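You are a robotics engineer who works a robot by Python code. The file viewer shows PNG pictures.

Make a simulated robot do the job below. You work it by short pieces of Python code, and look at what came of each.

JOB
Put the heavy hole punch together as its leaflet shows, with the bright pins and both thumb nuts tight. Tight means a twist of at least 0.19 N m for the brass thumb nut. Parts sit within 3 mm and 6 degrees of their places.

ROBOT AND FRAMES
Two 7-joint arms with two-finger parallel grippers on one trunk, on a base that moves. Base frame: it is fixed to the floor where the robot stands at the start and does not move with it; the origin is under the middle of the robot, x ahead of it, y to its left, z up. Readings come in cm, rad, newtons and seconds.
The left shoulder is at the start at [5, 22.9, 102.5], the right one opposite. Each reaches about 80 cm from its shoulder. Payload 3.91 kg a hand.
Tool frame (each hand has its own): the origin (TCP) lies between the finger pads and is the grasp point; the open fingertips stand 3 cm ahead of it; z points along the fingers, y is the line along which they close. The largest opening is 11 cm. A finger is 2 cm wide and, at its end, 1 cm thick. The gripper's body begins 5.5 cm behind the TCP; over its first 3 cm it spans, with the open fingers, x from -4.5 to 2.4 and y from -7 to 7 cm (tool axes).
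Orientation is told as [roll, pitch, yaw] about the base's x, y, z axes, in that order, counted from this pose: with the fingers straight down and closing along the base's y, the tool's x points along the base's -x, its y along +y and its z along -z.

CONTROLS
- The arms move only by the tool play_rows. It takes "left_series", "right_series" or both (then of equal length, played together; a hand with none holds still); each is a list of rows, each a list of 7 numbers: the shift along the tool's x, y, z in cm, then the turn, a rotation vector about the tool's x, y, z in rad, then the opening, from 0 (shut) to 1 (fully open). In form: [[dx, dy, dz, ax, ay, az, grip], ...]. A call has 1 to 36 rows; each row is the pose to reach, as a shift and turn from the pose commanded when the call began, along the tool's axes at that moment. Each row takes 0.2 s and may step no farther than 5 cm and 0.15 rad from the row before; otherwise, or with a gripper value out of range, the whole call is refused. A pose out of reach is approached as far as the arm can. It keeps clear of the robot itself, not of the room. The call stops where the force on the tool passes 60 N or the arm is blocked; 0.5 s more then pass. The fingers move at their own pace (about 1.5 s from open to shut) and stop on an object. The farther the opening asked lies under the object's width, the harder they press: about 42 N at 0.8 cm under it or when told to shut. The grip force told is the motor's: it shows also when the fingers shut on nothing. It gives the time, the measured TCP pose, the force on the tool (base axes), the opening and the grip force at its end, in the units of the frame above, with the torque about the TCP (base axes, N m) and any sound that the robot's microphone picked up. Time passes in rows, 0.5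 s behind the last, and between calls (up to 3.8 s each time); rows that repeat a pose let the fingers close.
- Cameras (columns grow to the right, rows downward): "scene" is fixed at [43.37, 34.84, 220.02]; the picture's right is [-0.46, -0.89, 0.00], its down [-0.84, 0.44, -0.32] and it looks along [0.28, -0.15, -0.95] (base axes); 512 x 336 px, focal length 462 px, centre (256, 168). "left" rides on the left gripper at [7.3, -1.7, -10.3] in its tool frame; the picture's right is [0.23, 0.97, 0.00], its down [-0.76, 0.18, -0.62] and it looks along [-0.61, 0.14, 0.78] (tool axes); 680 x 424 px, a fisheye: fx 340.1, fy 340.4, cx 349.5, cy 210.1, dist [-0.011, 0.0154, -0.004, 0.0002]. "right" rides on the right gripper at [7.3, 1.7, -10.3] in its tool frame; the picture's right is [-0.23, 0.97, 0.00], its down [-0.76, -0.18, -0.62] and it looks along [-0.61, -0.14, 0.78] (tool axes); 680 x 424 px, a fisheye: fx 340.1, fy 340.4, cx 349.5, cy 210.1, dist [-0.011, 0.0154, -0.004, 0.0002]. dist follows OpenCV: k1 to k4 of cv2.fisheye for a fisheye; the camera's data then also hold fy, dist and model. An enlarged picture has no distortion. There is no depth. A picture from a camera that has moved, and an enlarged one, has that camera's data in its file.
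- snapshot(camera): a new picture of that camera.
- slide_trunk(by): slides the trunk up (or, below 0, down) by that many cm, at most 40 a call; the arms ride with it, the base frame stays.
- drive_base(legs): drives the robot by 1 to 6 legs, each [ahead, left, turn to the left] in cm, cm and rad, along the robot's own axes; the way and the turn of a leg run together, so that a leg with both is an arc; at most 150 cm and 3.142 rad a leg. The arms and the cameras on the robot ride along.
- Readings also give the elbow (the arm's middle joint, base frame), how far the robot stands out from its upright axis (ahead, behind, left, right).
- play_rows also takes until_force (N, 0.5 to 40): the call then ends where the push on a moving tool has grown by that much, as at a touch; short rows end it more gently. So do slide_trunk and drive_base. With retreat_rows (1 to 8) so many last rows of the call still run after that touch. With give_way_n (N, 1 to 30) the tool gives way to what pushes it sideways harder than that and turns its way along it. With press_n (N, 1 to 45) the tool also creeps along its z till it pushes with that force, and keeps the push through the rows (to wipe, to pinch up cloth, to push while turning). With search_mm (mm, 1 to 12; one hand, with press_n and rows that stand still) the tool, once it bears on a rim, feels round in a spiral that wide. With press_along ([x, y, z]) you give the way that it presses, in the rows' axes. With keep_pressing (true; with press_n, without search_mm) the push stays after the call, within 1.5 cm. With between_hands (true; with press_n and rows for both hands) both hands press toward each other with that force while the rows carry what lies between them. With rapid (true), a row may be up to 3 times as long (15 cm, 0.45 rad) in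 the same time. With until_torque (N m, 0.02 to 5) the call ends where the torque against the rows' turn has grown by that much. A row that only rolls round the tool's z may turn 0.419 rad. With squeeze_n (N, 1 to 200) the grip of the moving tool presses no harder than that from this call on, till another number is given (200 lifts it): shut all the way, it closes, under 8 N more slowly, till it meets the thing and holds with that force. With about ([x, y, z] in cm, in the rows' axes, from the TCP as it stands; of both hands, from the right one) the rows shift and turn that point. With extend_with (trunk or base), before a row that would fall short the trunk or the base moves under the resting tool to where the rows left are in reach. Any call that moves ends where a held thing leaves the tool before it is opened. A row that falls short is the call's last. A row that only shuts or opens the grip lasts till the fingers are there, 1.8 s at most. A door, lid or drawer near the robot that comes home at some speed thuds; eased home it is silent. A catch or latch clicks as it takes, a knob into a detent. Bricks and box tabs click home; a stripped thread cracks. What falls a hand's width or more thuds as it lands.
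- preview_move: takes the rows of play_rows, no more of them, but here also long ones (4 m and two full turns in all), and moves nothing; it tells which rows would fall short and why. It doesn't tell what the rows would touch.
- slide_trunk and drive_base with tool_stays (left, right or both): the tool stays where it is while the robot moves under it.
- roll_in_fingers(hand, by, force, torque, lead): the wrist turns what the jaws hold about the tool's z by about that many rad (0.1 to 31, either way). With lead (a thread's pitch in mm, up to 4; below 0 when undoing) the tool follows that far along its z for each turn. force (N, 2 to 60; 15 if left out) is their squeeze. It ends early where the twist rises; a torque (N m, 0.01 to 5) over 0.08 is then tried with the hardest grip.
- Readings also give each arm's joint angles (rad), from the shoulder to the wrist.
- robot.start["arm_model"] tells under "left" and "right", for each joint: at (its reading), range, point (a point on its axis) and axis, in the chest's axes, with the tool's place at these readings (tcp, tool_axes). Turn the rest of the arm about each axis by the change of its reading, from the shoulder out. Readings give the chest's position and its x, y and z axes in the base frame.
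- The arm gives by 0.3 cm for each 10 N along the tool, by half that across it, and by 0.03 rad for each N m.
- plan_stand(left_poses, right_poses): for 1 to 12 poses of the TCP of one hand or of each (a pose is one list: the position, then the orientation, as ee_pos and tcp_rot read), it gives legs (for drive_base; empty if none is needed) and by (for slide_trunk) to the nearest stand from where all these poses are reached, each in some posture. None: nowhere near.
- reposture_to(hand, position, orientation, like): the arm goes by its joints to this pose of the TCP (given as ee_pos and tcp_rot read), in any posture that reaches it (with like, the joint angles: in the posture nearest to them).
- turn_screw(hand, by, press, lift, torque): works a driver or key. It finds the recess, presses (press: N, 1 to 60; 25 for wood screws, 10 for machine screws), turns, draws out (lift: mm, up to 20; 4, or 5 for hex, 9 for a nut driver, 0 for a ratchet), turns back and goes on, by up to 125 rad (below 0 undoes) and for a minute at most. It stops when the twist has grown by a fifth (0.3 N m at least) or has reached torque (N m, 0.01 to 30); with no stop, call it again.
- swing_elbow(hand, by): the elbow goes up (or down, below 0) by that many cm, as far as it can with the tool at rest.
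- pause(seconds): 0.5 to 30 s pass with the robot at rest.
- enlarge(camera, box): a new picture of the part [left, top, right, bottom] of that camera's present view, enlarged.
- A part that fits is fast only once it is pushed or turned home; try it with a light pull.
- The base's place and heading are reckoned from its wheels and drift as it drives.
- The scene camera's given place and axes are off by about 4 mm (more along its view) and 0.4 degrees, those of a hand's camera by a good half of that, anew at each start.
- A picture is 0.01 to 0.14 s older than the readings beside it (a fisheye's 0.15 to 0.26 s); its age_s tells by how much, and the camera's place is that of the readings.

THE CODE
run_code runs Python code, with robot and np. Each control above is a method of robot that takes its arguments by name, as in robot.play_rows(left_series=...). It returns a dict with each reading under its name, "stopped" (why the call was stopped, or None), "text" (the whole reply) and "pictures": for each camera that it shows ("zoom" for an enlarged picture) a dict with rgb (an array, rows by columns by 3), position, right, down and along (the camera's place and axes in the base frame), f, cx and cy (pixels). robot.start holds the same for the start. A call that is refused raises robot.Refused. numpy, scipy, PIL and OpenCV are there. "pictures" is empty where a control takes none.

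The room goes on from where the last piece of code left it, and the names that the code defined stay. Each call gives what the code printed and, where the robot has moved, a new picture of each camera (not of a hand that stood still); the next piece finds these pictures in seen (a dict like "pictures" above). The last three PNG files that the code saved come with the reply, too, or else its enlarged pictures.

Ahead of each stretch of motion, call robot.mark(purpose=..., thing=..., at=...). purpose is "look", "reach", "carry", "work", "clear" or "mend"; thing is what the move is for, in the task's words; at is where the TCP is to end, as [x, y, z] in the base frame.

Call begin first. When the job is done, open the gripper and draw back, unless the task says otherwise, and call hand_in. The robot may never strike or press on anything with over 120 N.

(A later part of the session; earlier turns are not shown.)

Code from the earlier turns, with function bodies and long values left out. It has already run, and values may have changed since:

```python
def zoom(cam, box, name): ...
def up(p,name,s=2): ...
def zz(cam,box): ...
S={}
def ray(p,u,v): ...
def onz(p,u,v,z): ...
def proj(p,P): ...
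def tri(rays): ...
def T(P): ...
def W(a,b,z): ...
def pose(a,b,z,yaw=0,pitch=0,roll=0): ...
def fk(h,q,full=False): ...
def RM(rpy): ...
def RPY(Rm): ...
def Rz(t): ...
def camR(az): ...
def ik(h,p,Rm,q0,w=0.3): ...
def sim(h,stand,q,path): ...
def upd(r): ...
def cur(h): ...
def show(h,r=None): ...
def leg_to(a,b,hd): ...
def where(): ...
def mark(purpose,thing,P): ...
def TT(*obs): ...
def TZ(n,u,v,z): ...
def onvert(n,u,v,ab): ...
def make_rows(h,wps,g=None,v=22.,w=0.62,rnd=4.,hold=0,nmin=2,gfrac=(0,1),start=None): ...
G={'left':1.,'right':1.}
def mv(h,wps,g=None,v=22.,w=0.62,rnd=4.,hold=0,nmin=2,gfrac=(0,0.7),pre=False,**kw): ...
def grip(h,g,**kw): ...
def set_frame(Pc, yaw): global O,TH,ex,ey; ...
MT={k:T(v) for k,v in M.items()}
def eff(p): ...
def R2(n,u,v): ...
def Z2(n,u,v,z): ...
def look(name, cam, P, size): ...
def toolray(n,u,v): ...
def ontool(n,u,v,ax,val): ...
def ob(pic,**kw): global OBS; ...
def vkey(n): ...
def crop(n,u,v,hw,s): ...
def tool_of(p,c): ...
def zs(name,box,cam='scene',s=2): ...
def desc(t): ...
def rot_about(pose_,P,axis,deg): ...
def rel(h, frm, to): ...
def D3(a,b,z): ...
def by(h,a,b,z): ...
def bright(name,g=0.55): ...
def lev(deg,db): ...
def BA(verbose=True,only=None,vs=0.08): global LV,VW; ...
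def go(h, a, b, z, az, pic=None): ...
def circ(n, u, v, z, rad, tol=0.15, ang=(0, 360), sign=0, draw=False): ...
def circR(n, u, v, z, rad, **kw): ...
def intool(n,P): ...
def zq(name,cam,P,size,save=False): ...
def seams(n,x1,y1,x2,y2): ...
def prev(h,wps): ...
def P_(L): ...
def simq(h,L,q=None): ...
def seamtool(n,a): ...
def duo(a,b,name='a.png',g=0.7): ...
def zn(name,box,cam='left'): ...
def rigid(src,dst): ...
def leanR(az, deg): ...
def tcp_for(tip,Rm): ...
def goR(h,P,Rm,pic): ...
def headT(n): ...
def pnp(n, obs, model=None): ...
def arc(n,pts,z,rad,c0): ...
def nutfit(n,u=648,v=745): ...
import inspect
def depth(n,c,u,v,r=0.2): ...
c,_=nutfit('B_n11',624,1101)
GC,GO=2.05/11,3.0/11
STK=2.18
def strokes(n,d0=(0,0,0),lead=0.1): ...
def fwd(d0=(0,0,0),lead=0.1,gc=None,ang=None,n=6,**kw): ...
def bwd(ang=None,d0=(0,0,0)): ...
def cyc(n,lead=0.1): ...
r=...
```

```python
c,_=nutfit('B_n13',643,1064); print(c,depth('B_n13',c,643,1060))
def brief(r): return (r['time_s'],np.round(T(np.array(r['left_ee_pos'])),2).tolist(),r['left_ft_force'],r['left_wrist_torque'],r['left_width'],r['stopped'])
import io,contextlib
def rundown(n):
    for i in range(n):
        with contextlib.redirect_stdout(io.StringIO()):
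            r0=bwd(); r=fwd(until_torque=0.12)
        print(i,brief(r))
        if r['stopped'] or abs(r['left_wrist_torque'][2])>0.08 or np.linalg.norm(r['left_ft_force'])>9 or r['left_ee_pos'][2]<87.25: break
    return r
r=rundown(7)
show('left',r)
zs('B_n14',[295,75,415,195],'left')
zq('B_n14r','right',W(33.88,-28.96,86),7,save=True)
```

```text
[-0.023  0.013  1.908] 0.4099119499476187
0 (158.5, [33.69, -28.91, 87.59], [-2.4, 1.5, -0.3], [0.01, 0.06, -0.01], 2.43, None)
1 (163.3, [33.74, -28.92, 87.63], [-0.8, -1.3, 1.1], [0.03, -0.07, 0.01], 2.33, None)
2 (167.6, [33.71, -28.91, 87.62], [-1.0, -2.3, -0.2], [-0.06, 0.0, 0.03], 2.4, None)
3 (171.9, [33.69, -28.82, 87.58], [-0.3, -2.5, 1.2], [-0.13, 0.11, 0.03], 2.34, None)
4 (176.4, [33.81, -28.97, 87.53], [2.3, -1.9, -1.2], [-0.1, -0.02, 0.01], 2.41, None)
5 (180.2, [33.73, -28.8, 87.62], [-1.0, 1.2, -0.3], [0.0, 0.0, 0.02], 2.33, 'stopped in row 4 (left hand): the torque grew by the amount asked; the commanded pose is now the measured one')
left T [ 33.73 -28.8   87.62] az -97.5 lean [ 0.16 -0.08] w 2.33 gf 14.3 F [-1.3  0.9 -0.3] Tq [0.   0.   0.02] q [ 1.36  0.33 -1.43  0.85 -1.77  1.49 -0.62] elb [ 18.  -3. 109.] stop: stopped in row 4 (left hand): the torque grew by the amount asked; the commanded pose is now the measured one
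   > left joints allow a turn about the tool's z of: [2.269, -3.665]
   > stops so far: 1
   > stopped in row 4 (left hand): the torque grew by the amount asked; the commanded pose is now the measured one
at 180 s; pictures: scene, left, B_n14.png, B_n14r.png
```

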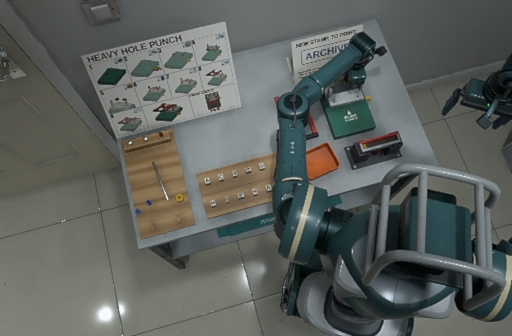

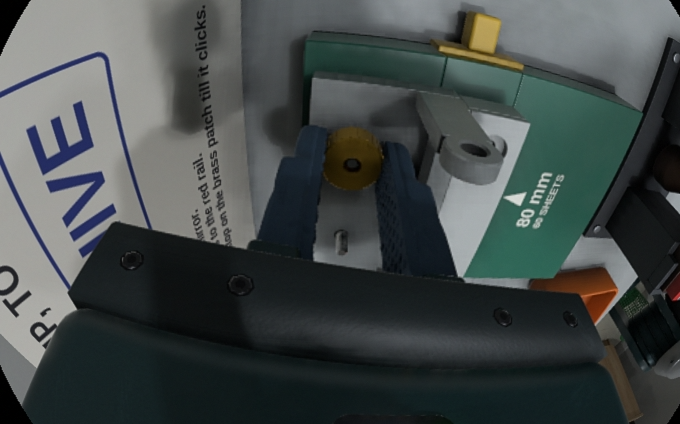

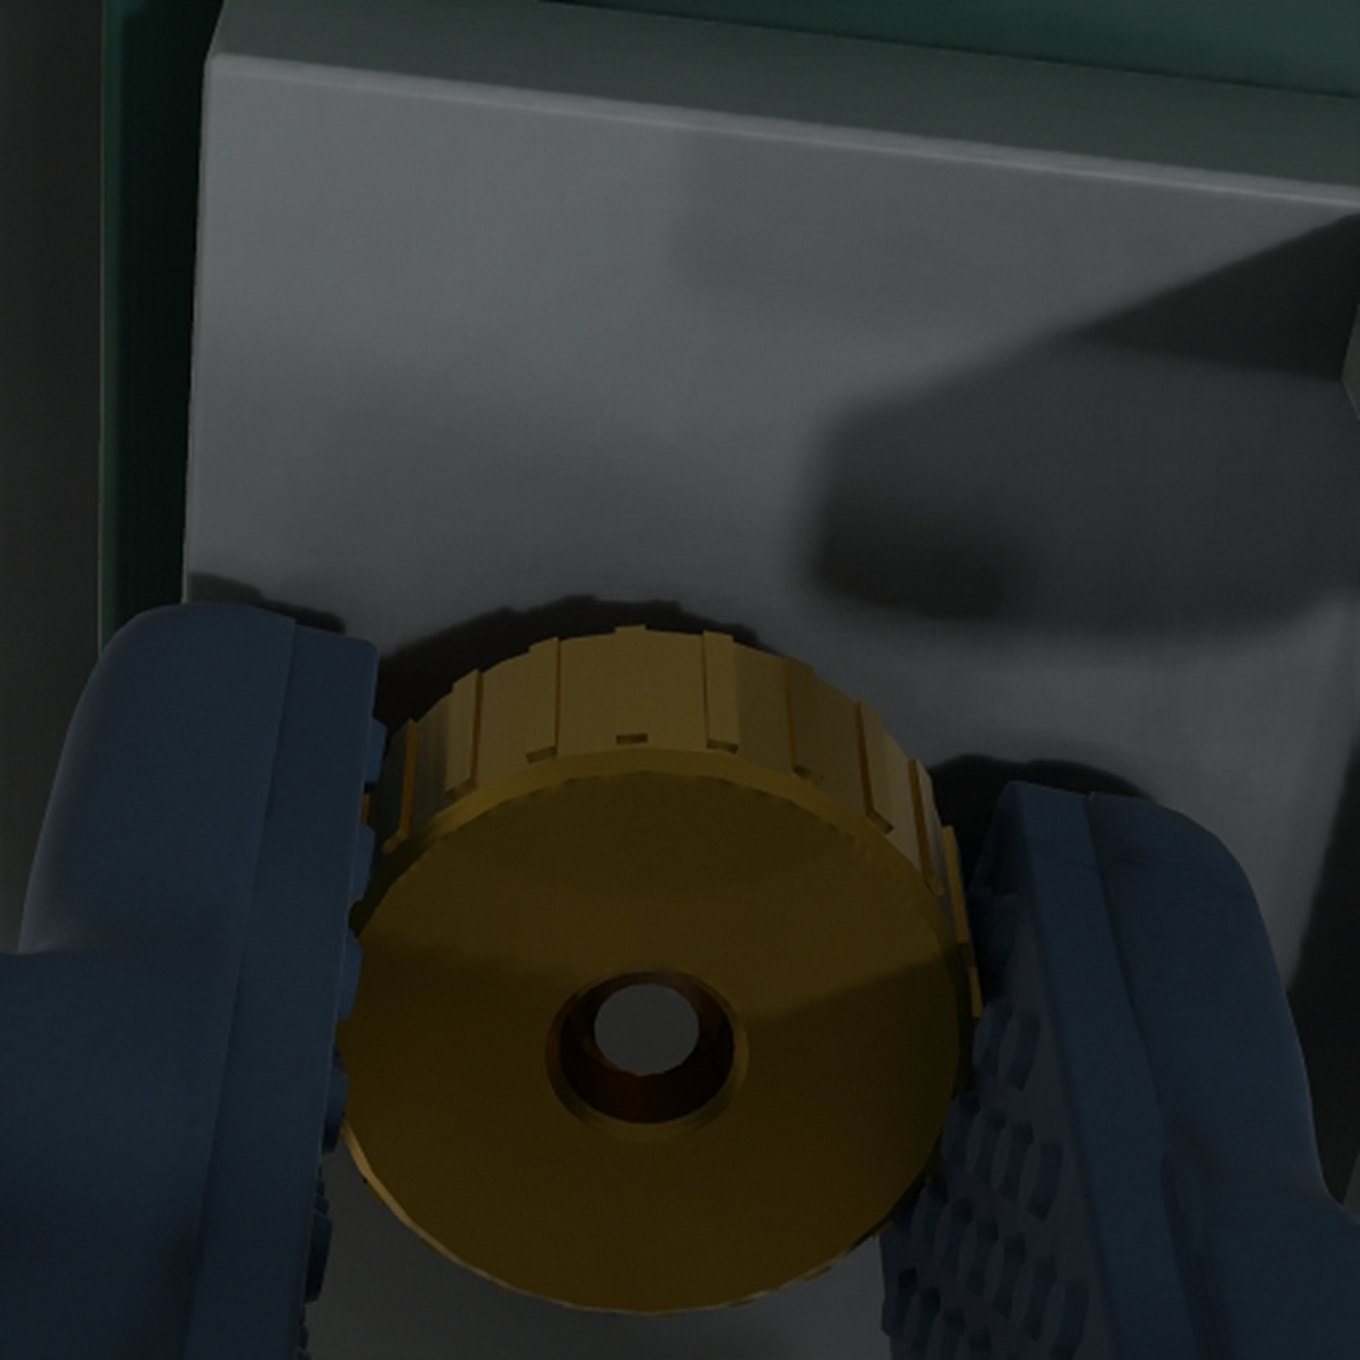

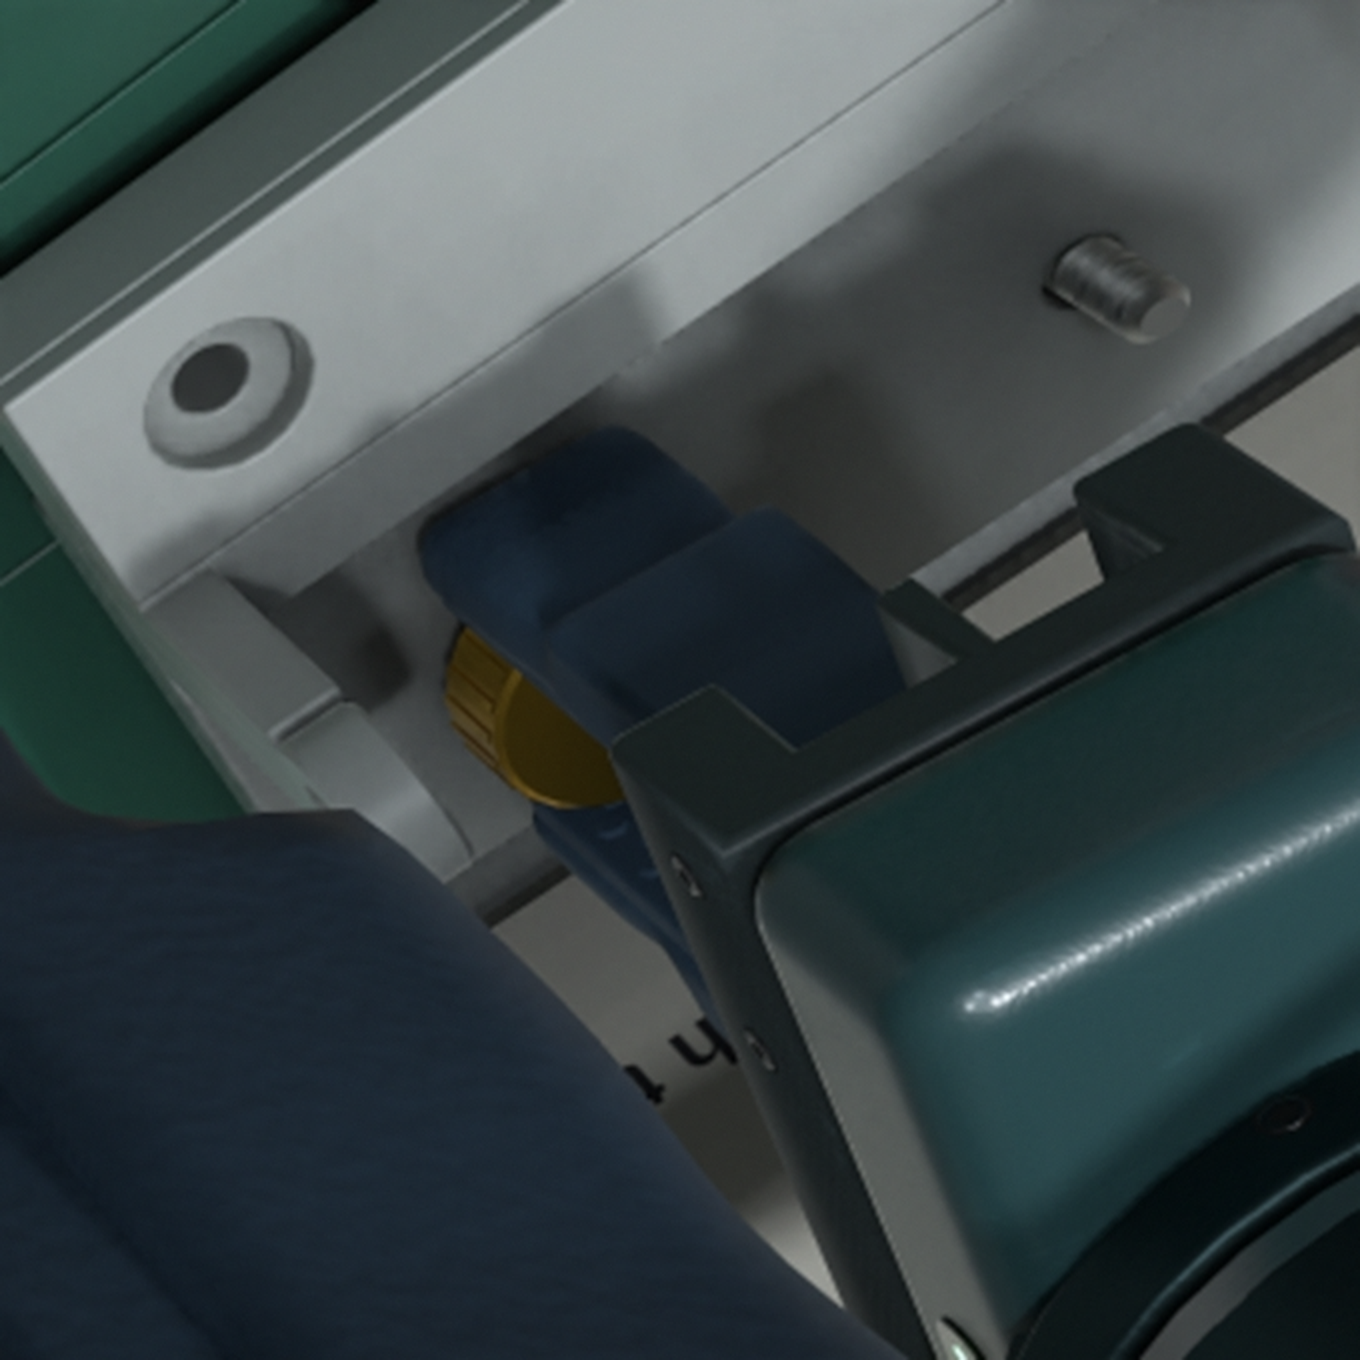

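```python
c,_=nutfit('B_n14',647,1052); print(c,depth('B_n14',c,647,1076))
rows=[[0,0,0,0,0,0,0.0]]+[[0,0,0,0,0,a,0.0] for a in np.arange(1,25)*0.025]
r=robot.play_rows(left_series=rows,squeeze_n=35,until_torque=0.28); G['left']=0.0; upd(r); show('left',r)
zs('B_n15',[295,75,415,195],'left')
zq('B_n15r','right',W(33.88,-28.96,86),7,save=True)
```

```text
[-0.008  0.03   1.989] 0.18959348399892573
left T [ 33.74 -28.8   87.62] az -102.4 lean [ 0.11 -0.32] w 2.31 gf 32.6 F [-0.2 -0.7 -0.4] Tq [-0.02 -0.04 -0.06] q [ 1.36  0.33 -1.43  0.85 -1.77  1.49 -0.7 ] elb [ 18.  -3. 109.] stop: stopped in row 5 (left hand): the torque grew by the amount asked; the commanded pose is now the measured one
   > left joints allow a turn about the tool's z of: [2.269, -3.665]
   > stops so far: 1
   > stopped in row 5 (left hand): the torque grew by the amount asked; the commanded pose is now the measured one
at 182 s; pictures: scene, left, B_n15.png, B_n15r.png
```

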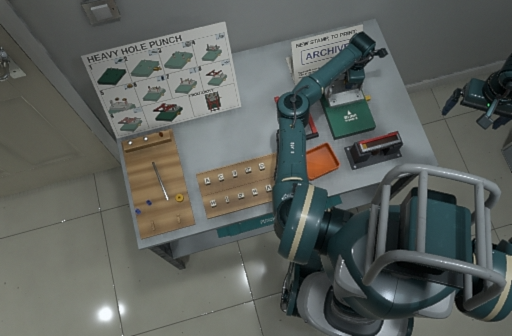

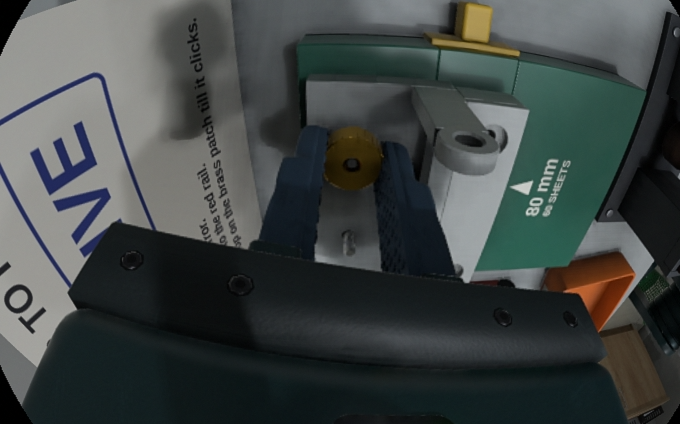

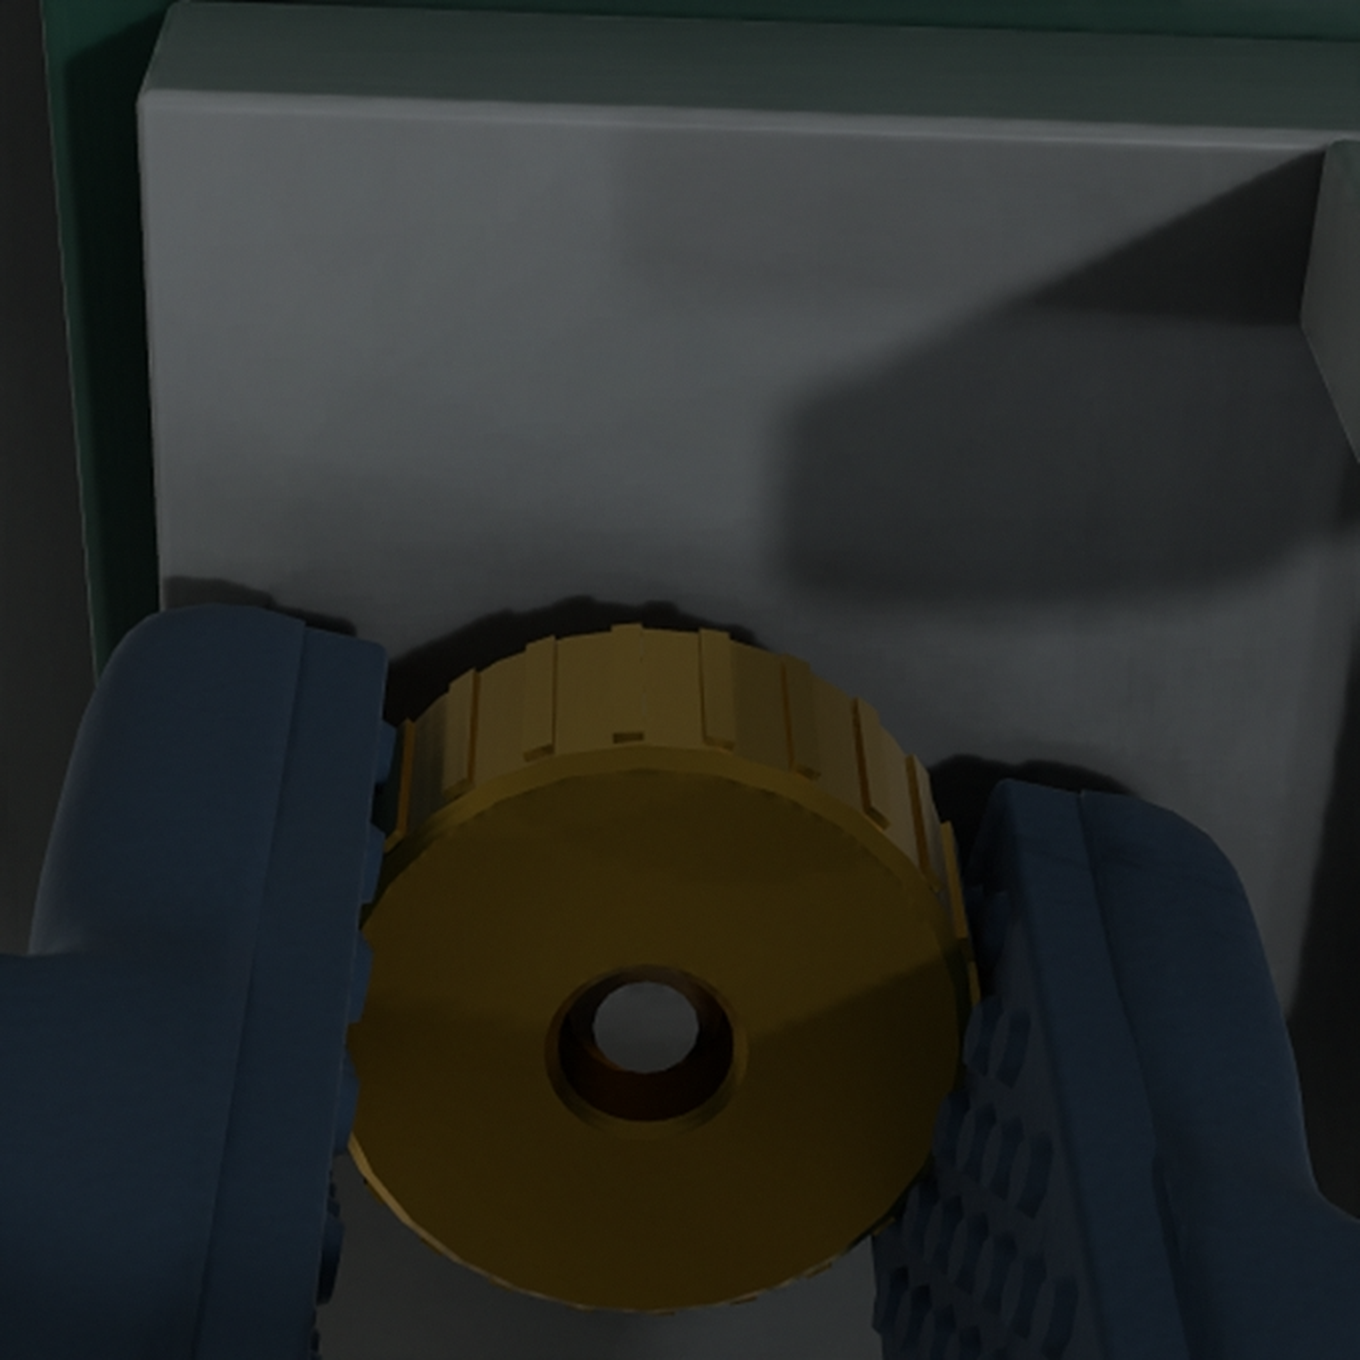

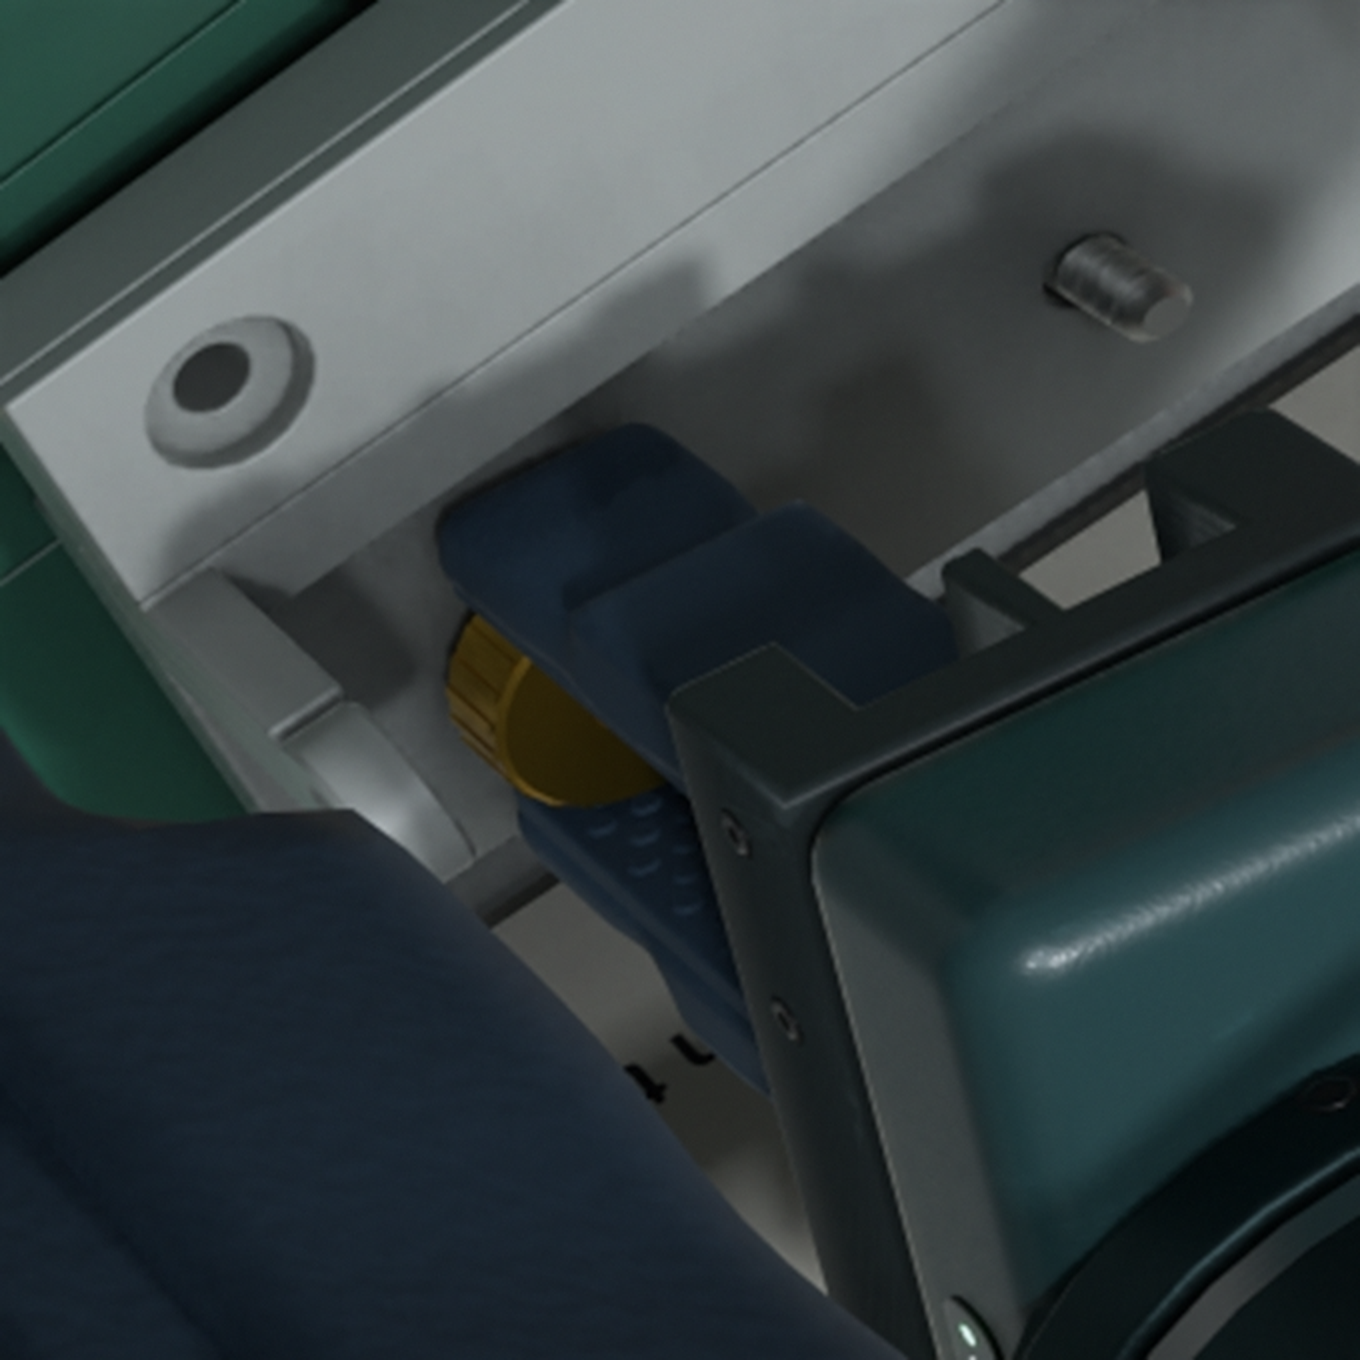

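```python
print(TZ('B_n10w',560,604,85.43))
rows=[[0,0,0,0,0,a,0.0] for a in (0.014,0.028)]
r=robot.play_rows(left_series=rows); upd(r); show('left',r); print([l for l in r['text'].split('\n') if 'sound' in l or 'heard' in l])
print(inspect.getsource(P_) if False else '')
print(MT)
```

```text
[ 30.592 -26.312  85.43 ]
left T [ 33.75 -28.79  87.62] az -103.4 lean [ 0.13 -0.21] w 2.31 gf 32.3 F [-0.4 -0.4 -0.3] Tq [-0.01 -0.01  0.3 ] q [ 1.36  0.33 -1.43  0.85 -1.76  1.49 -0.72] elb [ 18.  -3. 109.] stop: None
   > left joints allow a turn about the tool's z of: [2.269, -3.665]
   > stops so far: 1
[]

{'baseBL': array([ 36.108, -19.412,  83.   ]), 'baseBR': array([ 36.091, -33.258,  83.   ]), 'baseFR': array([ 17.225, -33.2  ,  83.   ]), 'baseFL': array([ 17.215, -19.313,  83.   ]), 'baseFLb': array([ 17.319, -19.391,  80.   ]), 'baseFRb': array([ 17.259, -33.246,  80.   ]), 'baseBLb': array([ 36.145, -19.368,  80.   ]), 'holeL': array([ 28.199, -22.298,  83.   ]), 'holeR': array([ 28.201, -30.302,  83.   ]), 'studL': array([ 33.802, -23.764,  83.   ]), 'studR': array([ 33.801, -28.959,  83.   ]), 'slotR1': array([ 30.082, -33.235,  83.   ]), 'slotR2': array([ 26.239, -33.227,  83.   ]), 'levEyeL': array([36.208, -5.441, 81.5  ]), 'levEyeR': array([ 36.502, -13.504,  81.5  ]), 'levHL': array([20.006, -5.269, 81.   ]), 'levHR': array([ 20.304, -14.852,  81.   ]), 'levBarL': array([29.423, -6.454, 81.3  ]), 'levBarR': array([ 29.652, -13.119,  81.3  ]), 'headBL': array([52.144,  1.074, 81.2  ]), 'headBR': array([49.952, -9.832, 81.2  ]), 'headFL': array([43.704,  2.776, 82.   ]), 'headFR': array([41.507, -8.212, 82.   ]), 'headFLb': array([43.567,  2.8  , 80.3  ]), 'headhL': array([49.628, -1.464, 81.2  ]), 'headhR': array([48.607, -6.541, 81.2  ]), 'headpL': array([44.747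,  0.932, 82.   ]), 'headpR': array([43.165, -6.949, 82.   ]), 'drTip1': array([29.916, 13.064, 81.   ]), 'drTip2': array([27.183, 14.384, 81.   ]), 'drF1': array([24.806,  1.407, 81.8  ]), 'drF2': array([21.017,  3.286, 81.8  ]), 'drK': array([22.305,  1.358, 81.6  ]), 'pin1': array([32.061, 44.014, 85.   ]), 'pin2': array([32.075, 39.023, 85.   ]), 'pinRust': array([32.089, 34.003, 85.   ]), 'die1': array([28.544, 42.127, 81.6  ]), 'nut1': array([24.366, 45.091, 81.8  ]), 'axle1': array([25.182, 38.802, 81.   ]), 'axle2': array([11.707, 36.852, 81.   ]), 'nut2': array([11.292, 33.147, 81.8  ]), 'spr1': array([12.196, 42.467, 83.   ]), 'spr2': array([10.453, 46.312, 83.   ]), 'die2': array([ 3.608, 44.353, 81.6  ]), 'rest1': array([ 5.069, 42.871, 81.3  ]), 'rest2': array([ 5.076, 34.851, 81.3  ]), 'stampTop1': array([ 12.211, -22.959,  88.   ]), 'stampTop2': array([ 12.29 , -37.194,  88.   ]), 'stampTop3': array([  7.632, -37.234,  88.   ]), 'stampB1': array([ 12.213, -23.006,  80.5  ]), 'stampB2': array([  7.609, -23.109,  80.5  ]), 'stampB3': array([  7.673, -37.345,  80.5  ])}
at 183 s; pictures: scene
```

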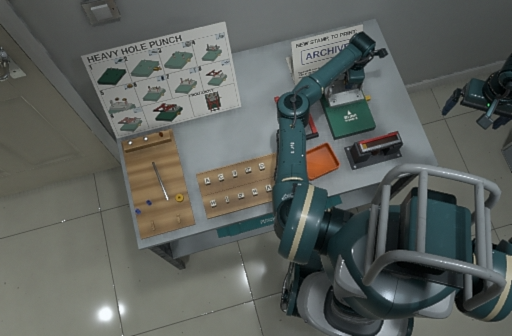

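```python
for az in (0,17,40):
    L=[(33.75,-28.8,95.5,-103),(20,8,94,-30),(11.3,33.15,91,az),(11.3,33.15,84.2,az),(11.3,33.15,90,az),(20,8,95,az),(33.8,-23.76,96,17),(33.8,-23.76,87.6,17),(33.8,-23.76,87.6,-108)]
    print(az); print(simq('left',L))
```

```text
0
(33.75, -28.8, 95.5, -103) [ 1.48  0.36 -1.4   0.91 -1.72  1.63 -0.69] err 0.00 elbow [ 19.  -3. 113.] d 56.6
(20, 8, 94, -30) [ 1.27  1.72 -1.38  2.2  -1.6   1.46  0.54] err 0.00 elbow [  4.  33. 116.] d 31.3
(11.3, 33.15, 91, 0) [ 1.28  2.41 -1.7   2.02 -1.51  1.19  0.16] err 0.00 elbow [-16.  36. 121.] d 35.8
(11.3, 33.15, 84.2, 0) [ 1.33  2.31 -1.93  1.96 -1.62  1.01  0.21] err 0.00 elbow [-14.  36. 119.] d 37.4
(11.3, 33.15, 90, 0) [ 1.29  2.39 -1.73  2.02 -1.53  1.16  0.17] err 0.00 elbow [-16.  36. 121.] d 36.0
(20, 8, 95, 0) [ 1.31  1.72 -1.38  2.2  -1.58  1.49  1.06] err 0.00 elbow [  4.  33. 116.] d 31.2
(33.8, -23.76, 96, 17) [ 1.47  0.54 -1.39  1.13 -1.7   1.65  1.45] err 0.00 elbow [ 20.   3. 113.] d 53.7
(33.8, -23.76, 87.6, 17) [ 1.34  0.52 -1.43  1.08 -1.76  1.5   1.42] err 0.00 elbow [ 19.   2. 109.] d 54.4
(33.8, -23.76, 87.6, -108) [ 1.38  0.52 -1.51  1.08 -1.7   1.46 -0.75] err 0.00 elbow [ 19.   2. 110.] d 54.4
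[ 1.38   0.522 -1.507  1.079 -1.702  1.464 -0.752]
17
(33.75, -28.8, 95.5, -103) [ 1.48  0.36 -1.4   0.91 -1.72  1.63 -0.69] err 0.00 elbow [ 19.  -3. 113.] d 56.6
(20, 8, 94, -30) [ 1.27  1.72 -1.38  2.2  -1.6   1.46  0.54] err 0.00 elbow [  4.  33. 116.] d 31.3
(11.3, 33.15, 91, 17) [ 1.28  2.41 -1.7   2.02 -1.51  1.18  0.46] err 0.00 elbow [-16.  36. 121.] d 35.8
(11.3, 33.15, 84.2, 17) [ 1.33  2.31 -1.93  1.96 -1.62  1.01  0.5 ] err 0.00 elbow [-14.  36. 119.] d 37.4
(11.3, 33.15, 90, 17) [ 1.29  2.39 -1.73  2.02 -1.53  1.16  0.47] err 0.00 elbow [-16.  36. 121.] d 35.9
(20, 8, 95, 17) [ 1.31  1.72 -1.37  2.2  -1.58  1.49  1.35] err 0.00 elbow [  4.  33. 116.] d 31.2
(33.8, -23.76, 96, 17) [ 1.47  0.54 -1.39  1.13 -1.7   1.65  1.45] err 0.00 elbow [ 20.   3. 113.] d 53.7
(33.8, -23.76, 87.6, 17) [ 1.34  0.52 -1.43  1.08 -1.76  1.5   1.42] err 0.00 elbow [ 19.   2. 109.] d 54.4
(33.8, -23.76, 87.6, -108) [ 1.38  0.52 -1.51  1.08 -1.7   1.46 -0.75] err 0.00 elbow [ 19.   2. 110.] d 54.4
[ 1.381  0.522 -1.509  1.079 -1.7    1.463 -0.752]
40
(33.75, -28.8, 95.5, -103) [ 1.48  0.36 -1.4   0.91 -1.72  1.63 -0.69] err 0.00 elbow [ 19.  -3. 113.] d 56.6
(20, 8, 94, -30) [ 1.27  1.72 -1.38  2.2  -1.6   1.46  0.54] err 0.00 elbow [  4.  33. 116.] d 31.3
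(11.3, 33.15, 91, 40) [ 1.28  2.41 -1.7   2.02 -1.51  1.18  0.86] err 0.00 elbow [-16.  36. 121.] d 35.8
(11.3, 33.15, 84.2, 40) [ 1.33  2.31 -1.93  1.96 -1.62  1.01  0.9 ] err 0.00 elbow [-14.  36. 119.] d 37.4
(11.3, 33.15, 90, 40) [ 1.28  2.39 -1.73  2.02 -1.53  1.16  0.87] err 0.00 elbow [-16.  36. 121.] d 35.9
(20, 8, 95, 40) [ 1.3   1.72 -1.37  2.2  -1.58  1.49  1.76] err 0.00 elbow [  4.  33. 116.] d 31.2
(33.8, -23.76, 96, 17) [ 1.48  0.54 -1.4   1.13 -1.7   1.65  1.45] err 0.00 elbow [ 20.   3. 113.] d 53.7
(33.8, -23.76, 87.6, 17) [ 1.34  0.52 -1.44  1.08 -1.75  1.5   1.42] err 0.00 elbow [ 19.   2. 109.] d 54.4
(33.8, -23.76, 87.6, -108) [ 1.38  0.52 -1.51  1.08 -1.7   1.46 -0.75] err 0.00 elbow [ 19.   2. 110.] d 54.4
[ 1.382  0.522 -1.512  1.079 -1.699  1.462 -0.752]
at 183 s; pictures: none, as the robot has not moved
```

```python
wps=P_([(33.8,-28.8,97,-103),(20,8,94,-30),(11.3,33.15,92,12),(11.3,33.15,87.6,12)])
ok=prev('left',wps); print(ok)
rows=make_rows('left',wps,g=4.2,rnd=3.0)
p,Rm=cur('left')
for r_ in rows[:8]: print(np.round(T(p+Rm@np.array(r_[:3])),2),np.round(r_[3:],2))
print(len(rows))
```

```text
every row is in reach
True
[ 33.76 -28.8   89.32] [-0.   -0.   -0.    0.02]
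[ 33.78 -28.8   92.71] [-0.   -0.   -0.    0.03]
[ 33.57 -28.19  96.16] [-0.   -0.   -0.03  0.05]
[ 32.52 -25.39  96.72] [-0.   -0.   -0.13  0.07]
[ 31.23 -21.93  96.44] [-0.   -0.   -0.24  0.09]
[ 29.93 -18.48  96.16] [-0.   -0.   -0.36  0.1 ]
[ 28.64 -15.03  95.88] [-0.   -0.   -0.48  0.12]
[ 27.34 -11.58  95.6 ] [-0.   -0.   -0.6   0.14]
22
at 183 s; pictures: scene
```

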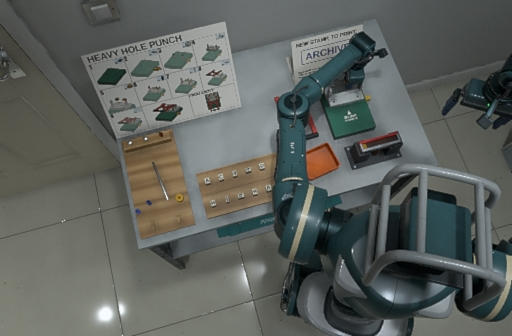

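```python
mark('clear','right thumb nut',W(33.8,-28.8,96))
grip('left',3.3)
print(G)
mark('reach','second thumb nut',W(11.3,33.15,84.1))
mv('left',wps,g=4.2,rnd=3.0,gfrac=(0.3,0.7))
zs('B_m1',[285,70,425,210],'left')
zs('B_m1w',[130,0,570,250],'left')
```

```text
left T [ 33.74 -28.81  87.62] az -103.9 lean [ 0.07 -0.19] w 3.3 gf 0.1 F [-0.1  1.2  0.2] Tq [ 0.03  0.02 -0.04] q [ 1.36  0.33 -1.43  0.85 -1.76  1.49 -0.73] elb [ 18.  -3. 109.] stop: None
   > left joints allow a turn about the tool's z of: [2.269, -3.665]
   > stops so far: 1
{'left': 0.3, 'right': 1.0}
left T [11.12 33.18 87.39] az 12.2 lean [ 0.07 -0.04] w 4.21 gf 0.0 F [-0.2 -0.4 -0.4] Tq [ 0.05 -0.02 -0.04] q [ 1.27  2.35 -1.82  2.   -1.56  1.07  0.4 ] elb [-15.  36. 121.] stop: None
   > left joints allow a turn about the tool's z of: [3.316, -2.618]
   > stops so far: 1
at 188 s; pictures: scene, left, B_m1.png, B_m1w.png
```

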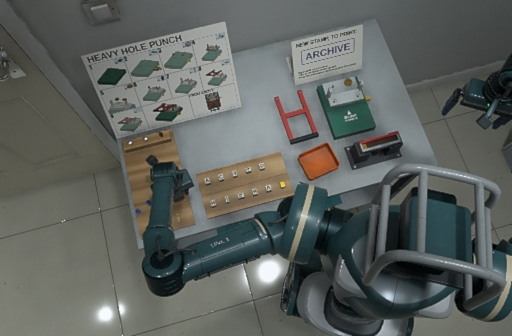

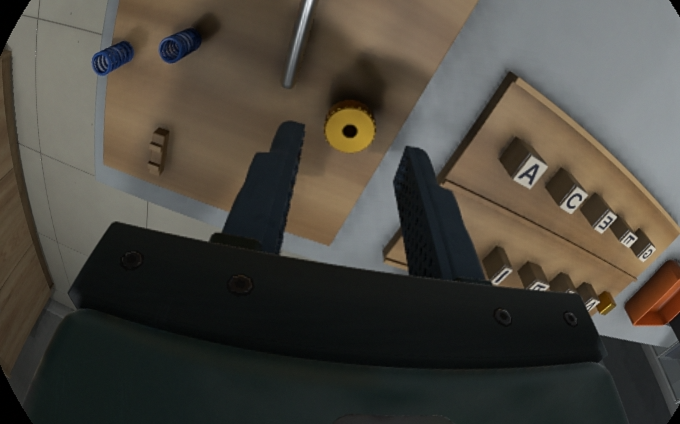

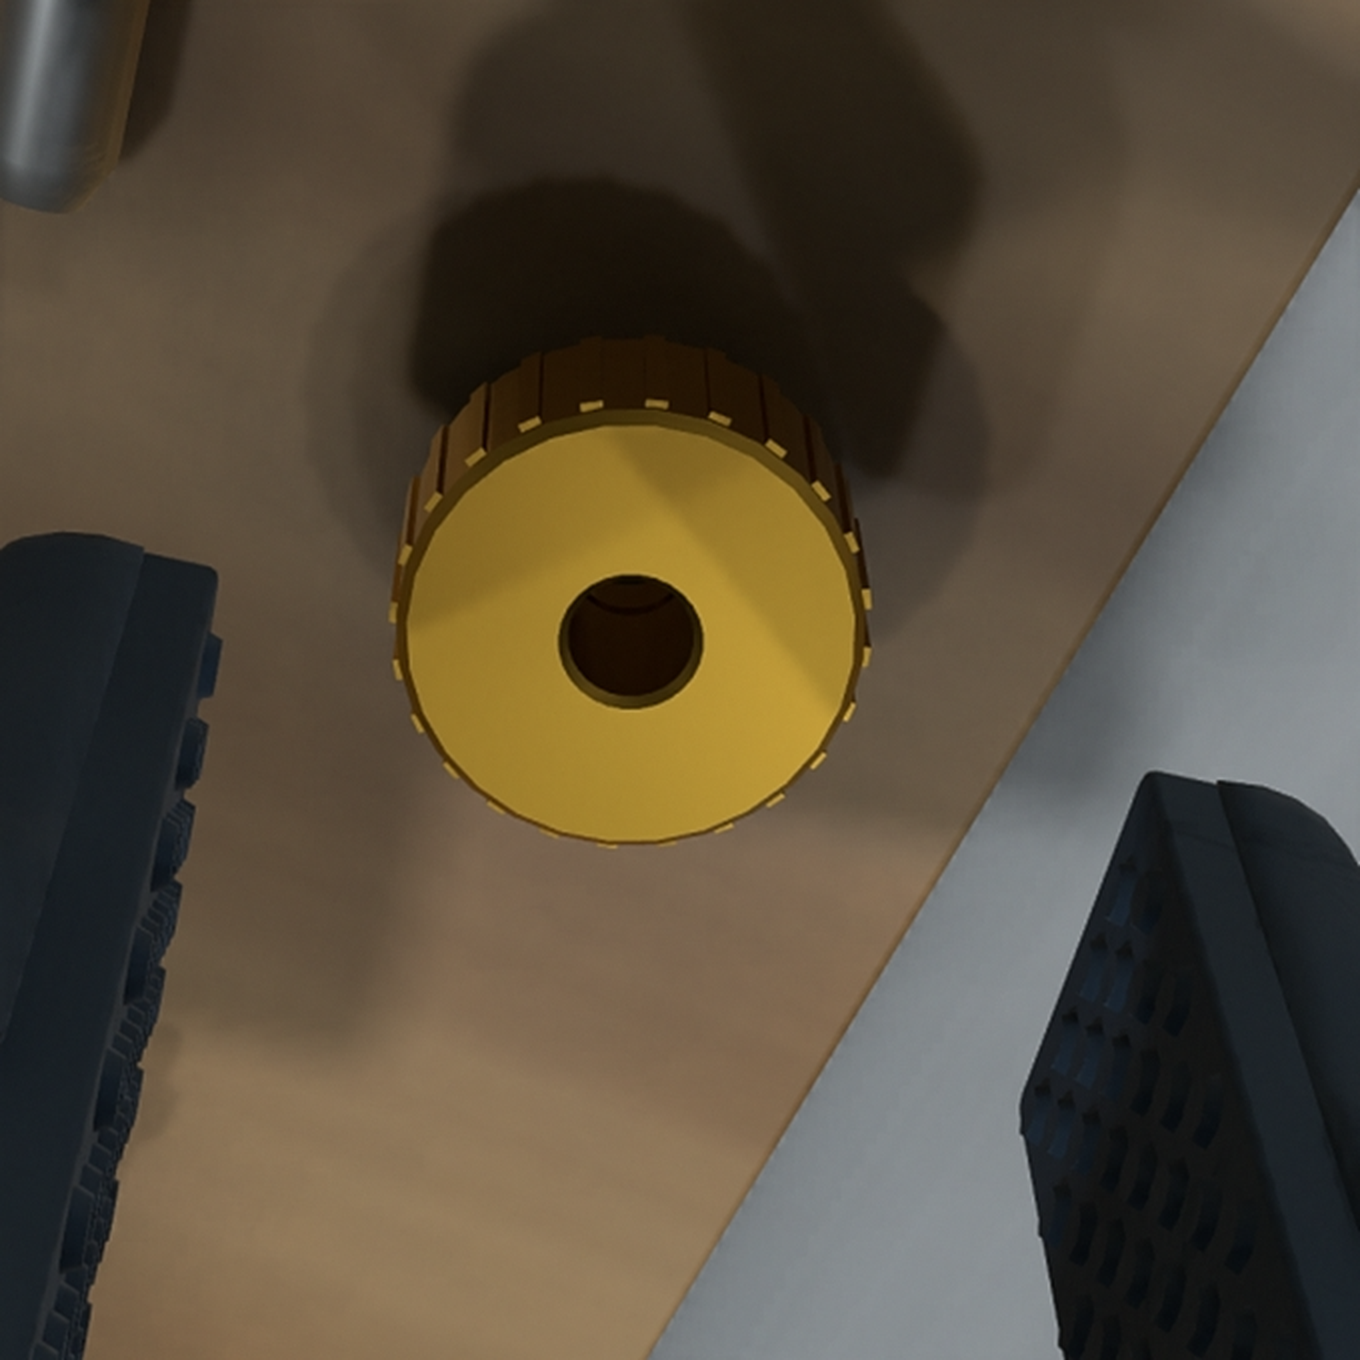

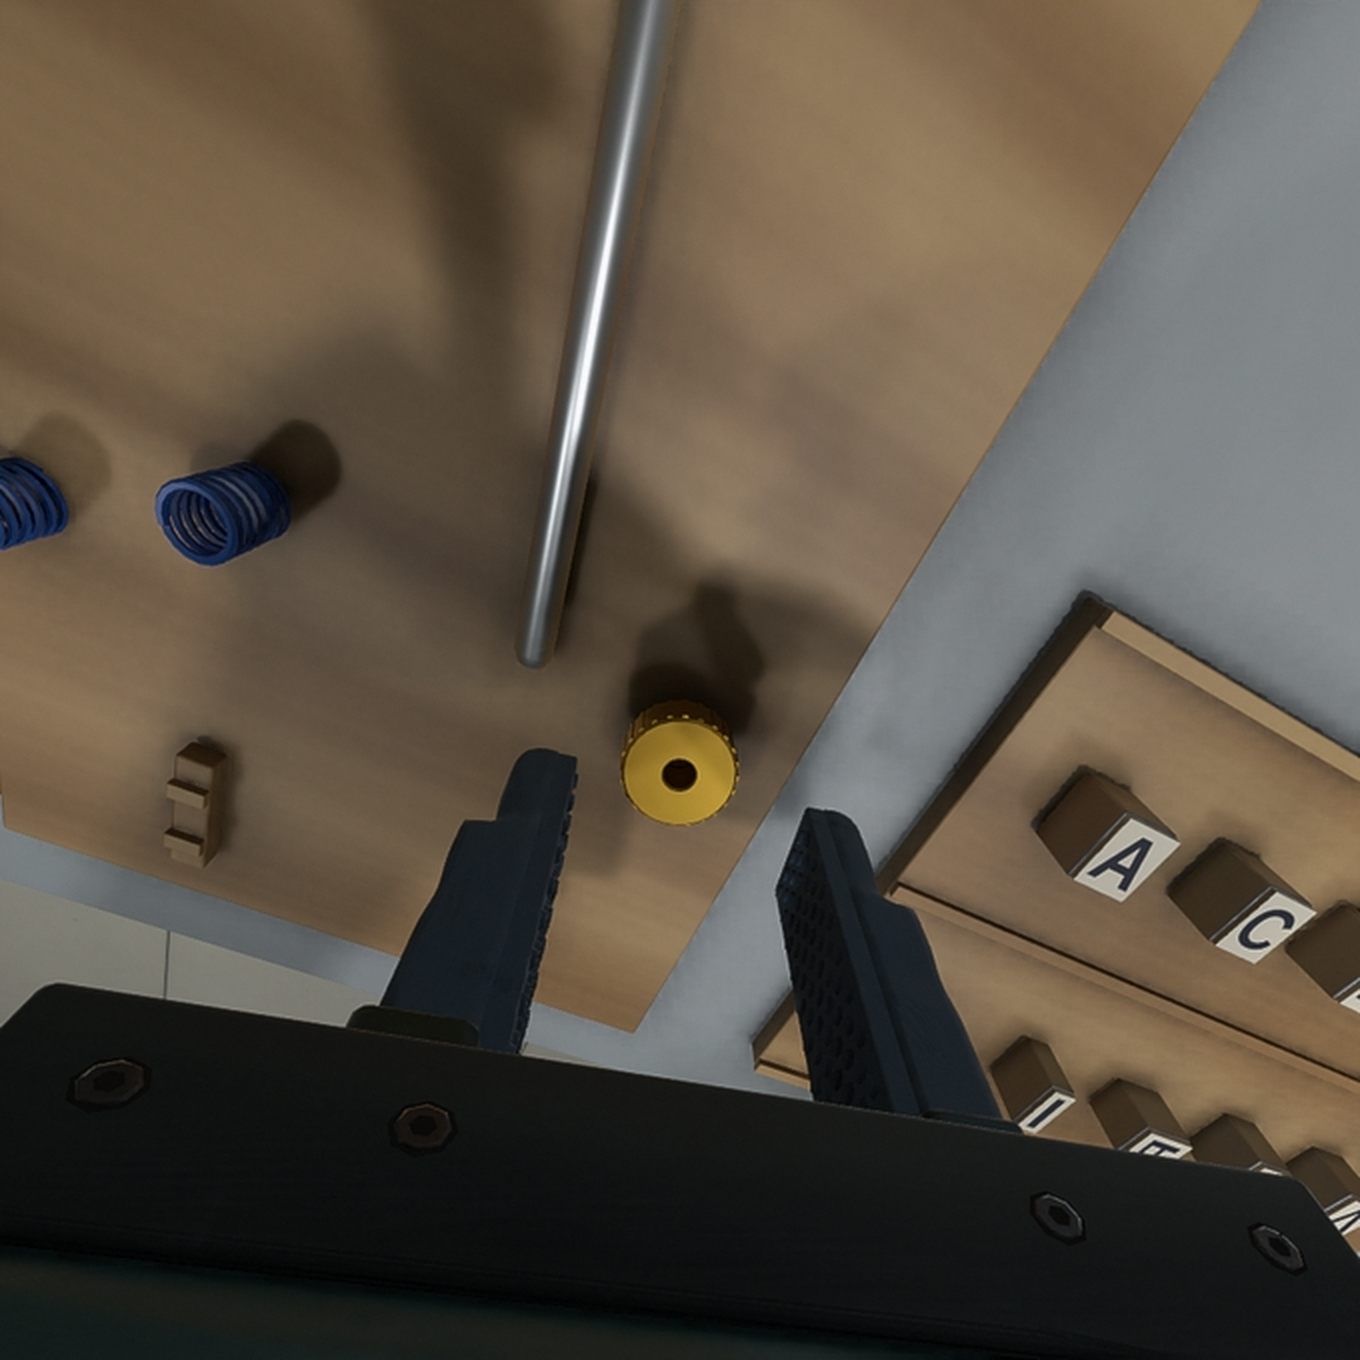

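```python
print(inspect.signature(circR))
for z in (81.9,82.1,82.3):
    print(z,TZ('B_m1',631,641,z), np.linalg.norm(TZ('B_m1',407,640,z)-TZ('B_m1',855,640,z)), intool('B_m1',W(*TZ('B_m1',631,641,z))))
try: print(circR('B_m1',631,641,82.1,1.2))
except Exception as e: print(e)
print(TZ('B_m1w',195,520,83.0),TZ('B_m1w',533,665,81.0),TZ('B_m1w',645,0,81.0))
zn('B_m1s',[80,10,220,100],'left')
```

```text
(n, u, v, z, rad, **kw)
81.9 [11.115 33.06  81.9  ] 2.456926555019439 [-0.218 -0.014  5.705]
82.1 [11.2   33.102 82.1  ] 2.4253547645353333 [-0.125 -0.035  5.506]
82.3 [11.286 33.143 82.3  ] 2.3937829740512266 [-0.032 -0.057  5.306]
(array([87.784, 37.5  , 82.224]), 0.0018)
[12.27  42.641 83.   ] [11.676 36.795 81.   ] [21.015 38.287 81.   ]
at 188 s; pictures: 357_zoom.png
```

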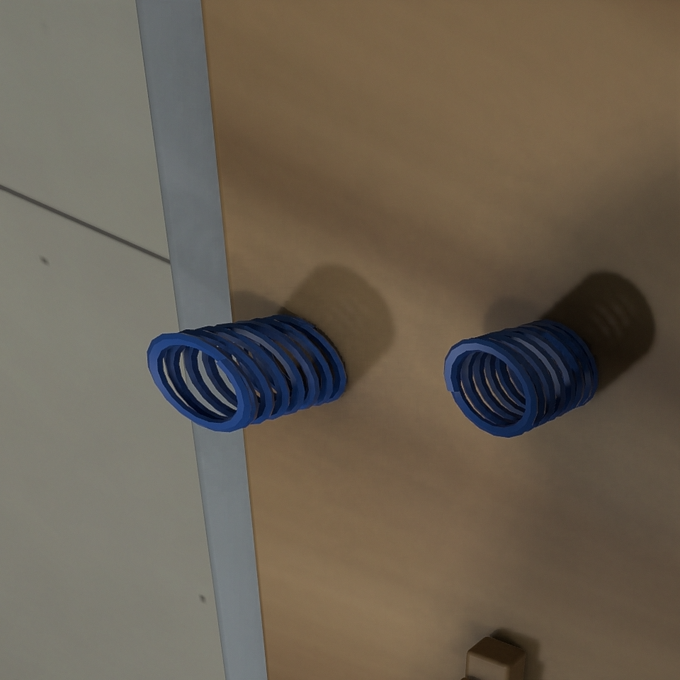

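```python
def tmove(h,d,g=None,n=4,last=None,**kw):
    g0=G[h]; g1=g0 if g is None else g/11
    ss=(1-np.cos(np.linspace(0,np.pi,n+1)[1:]))/2
    rows=[[*(np.array(d,float)*s),0,0,0,g0+(g1-g0)*s] for s in ss]
    if last is not None:
        rows.append([*d,0,0,0,last/11]); g1=last/11
    r=robot.play_rows(**{h+'_series':rows},**kw); G[h]=g1; upd(r); show(h,r); return r
tmove('left',(-0.03,-0.07,3.48),g=3.5,n=4)
zs('B_m2',[295,75,415,195],'left'); print(nutfit('B_m2',645,1070))
```

```text
left T [11.22 33.12 84.08] az 12.2 lean [-0.04 -0.07] w 3.59 gf 0.1 F [-0.6 -0.   0.2] Tq [-0.02 -0.05 -0.01] q [ 1.3   2.3  -1.92  1.96 -1.61  0.99  0.42] elb [-13.  36. 119.] stop: None
   > left joints allow a turn about the tool's z of: [3.316, -2.618]
   > stops so far: 1
(array([0.07 , 0.022, 1.746]), 0.025)
at 190 s; pictures: scene, left, B_m2.png
```

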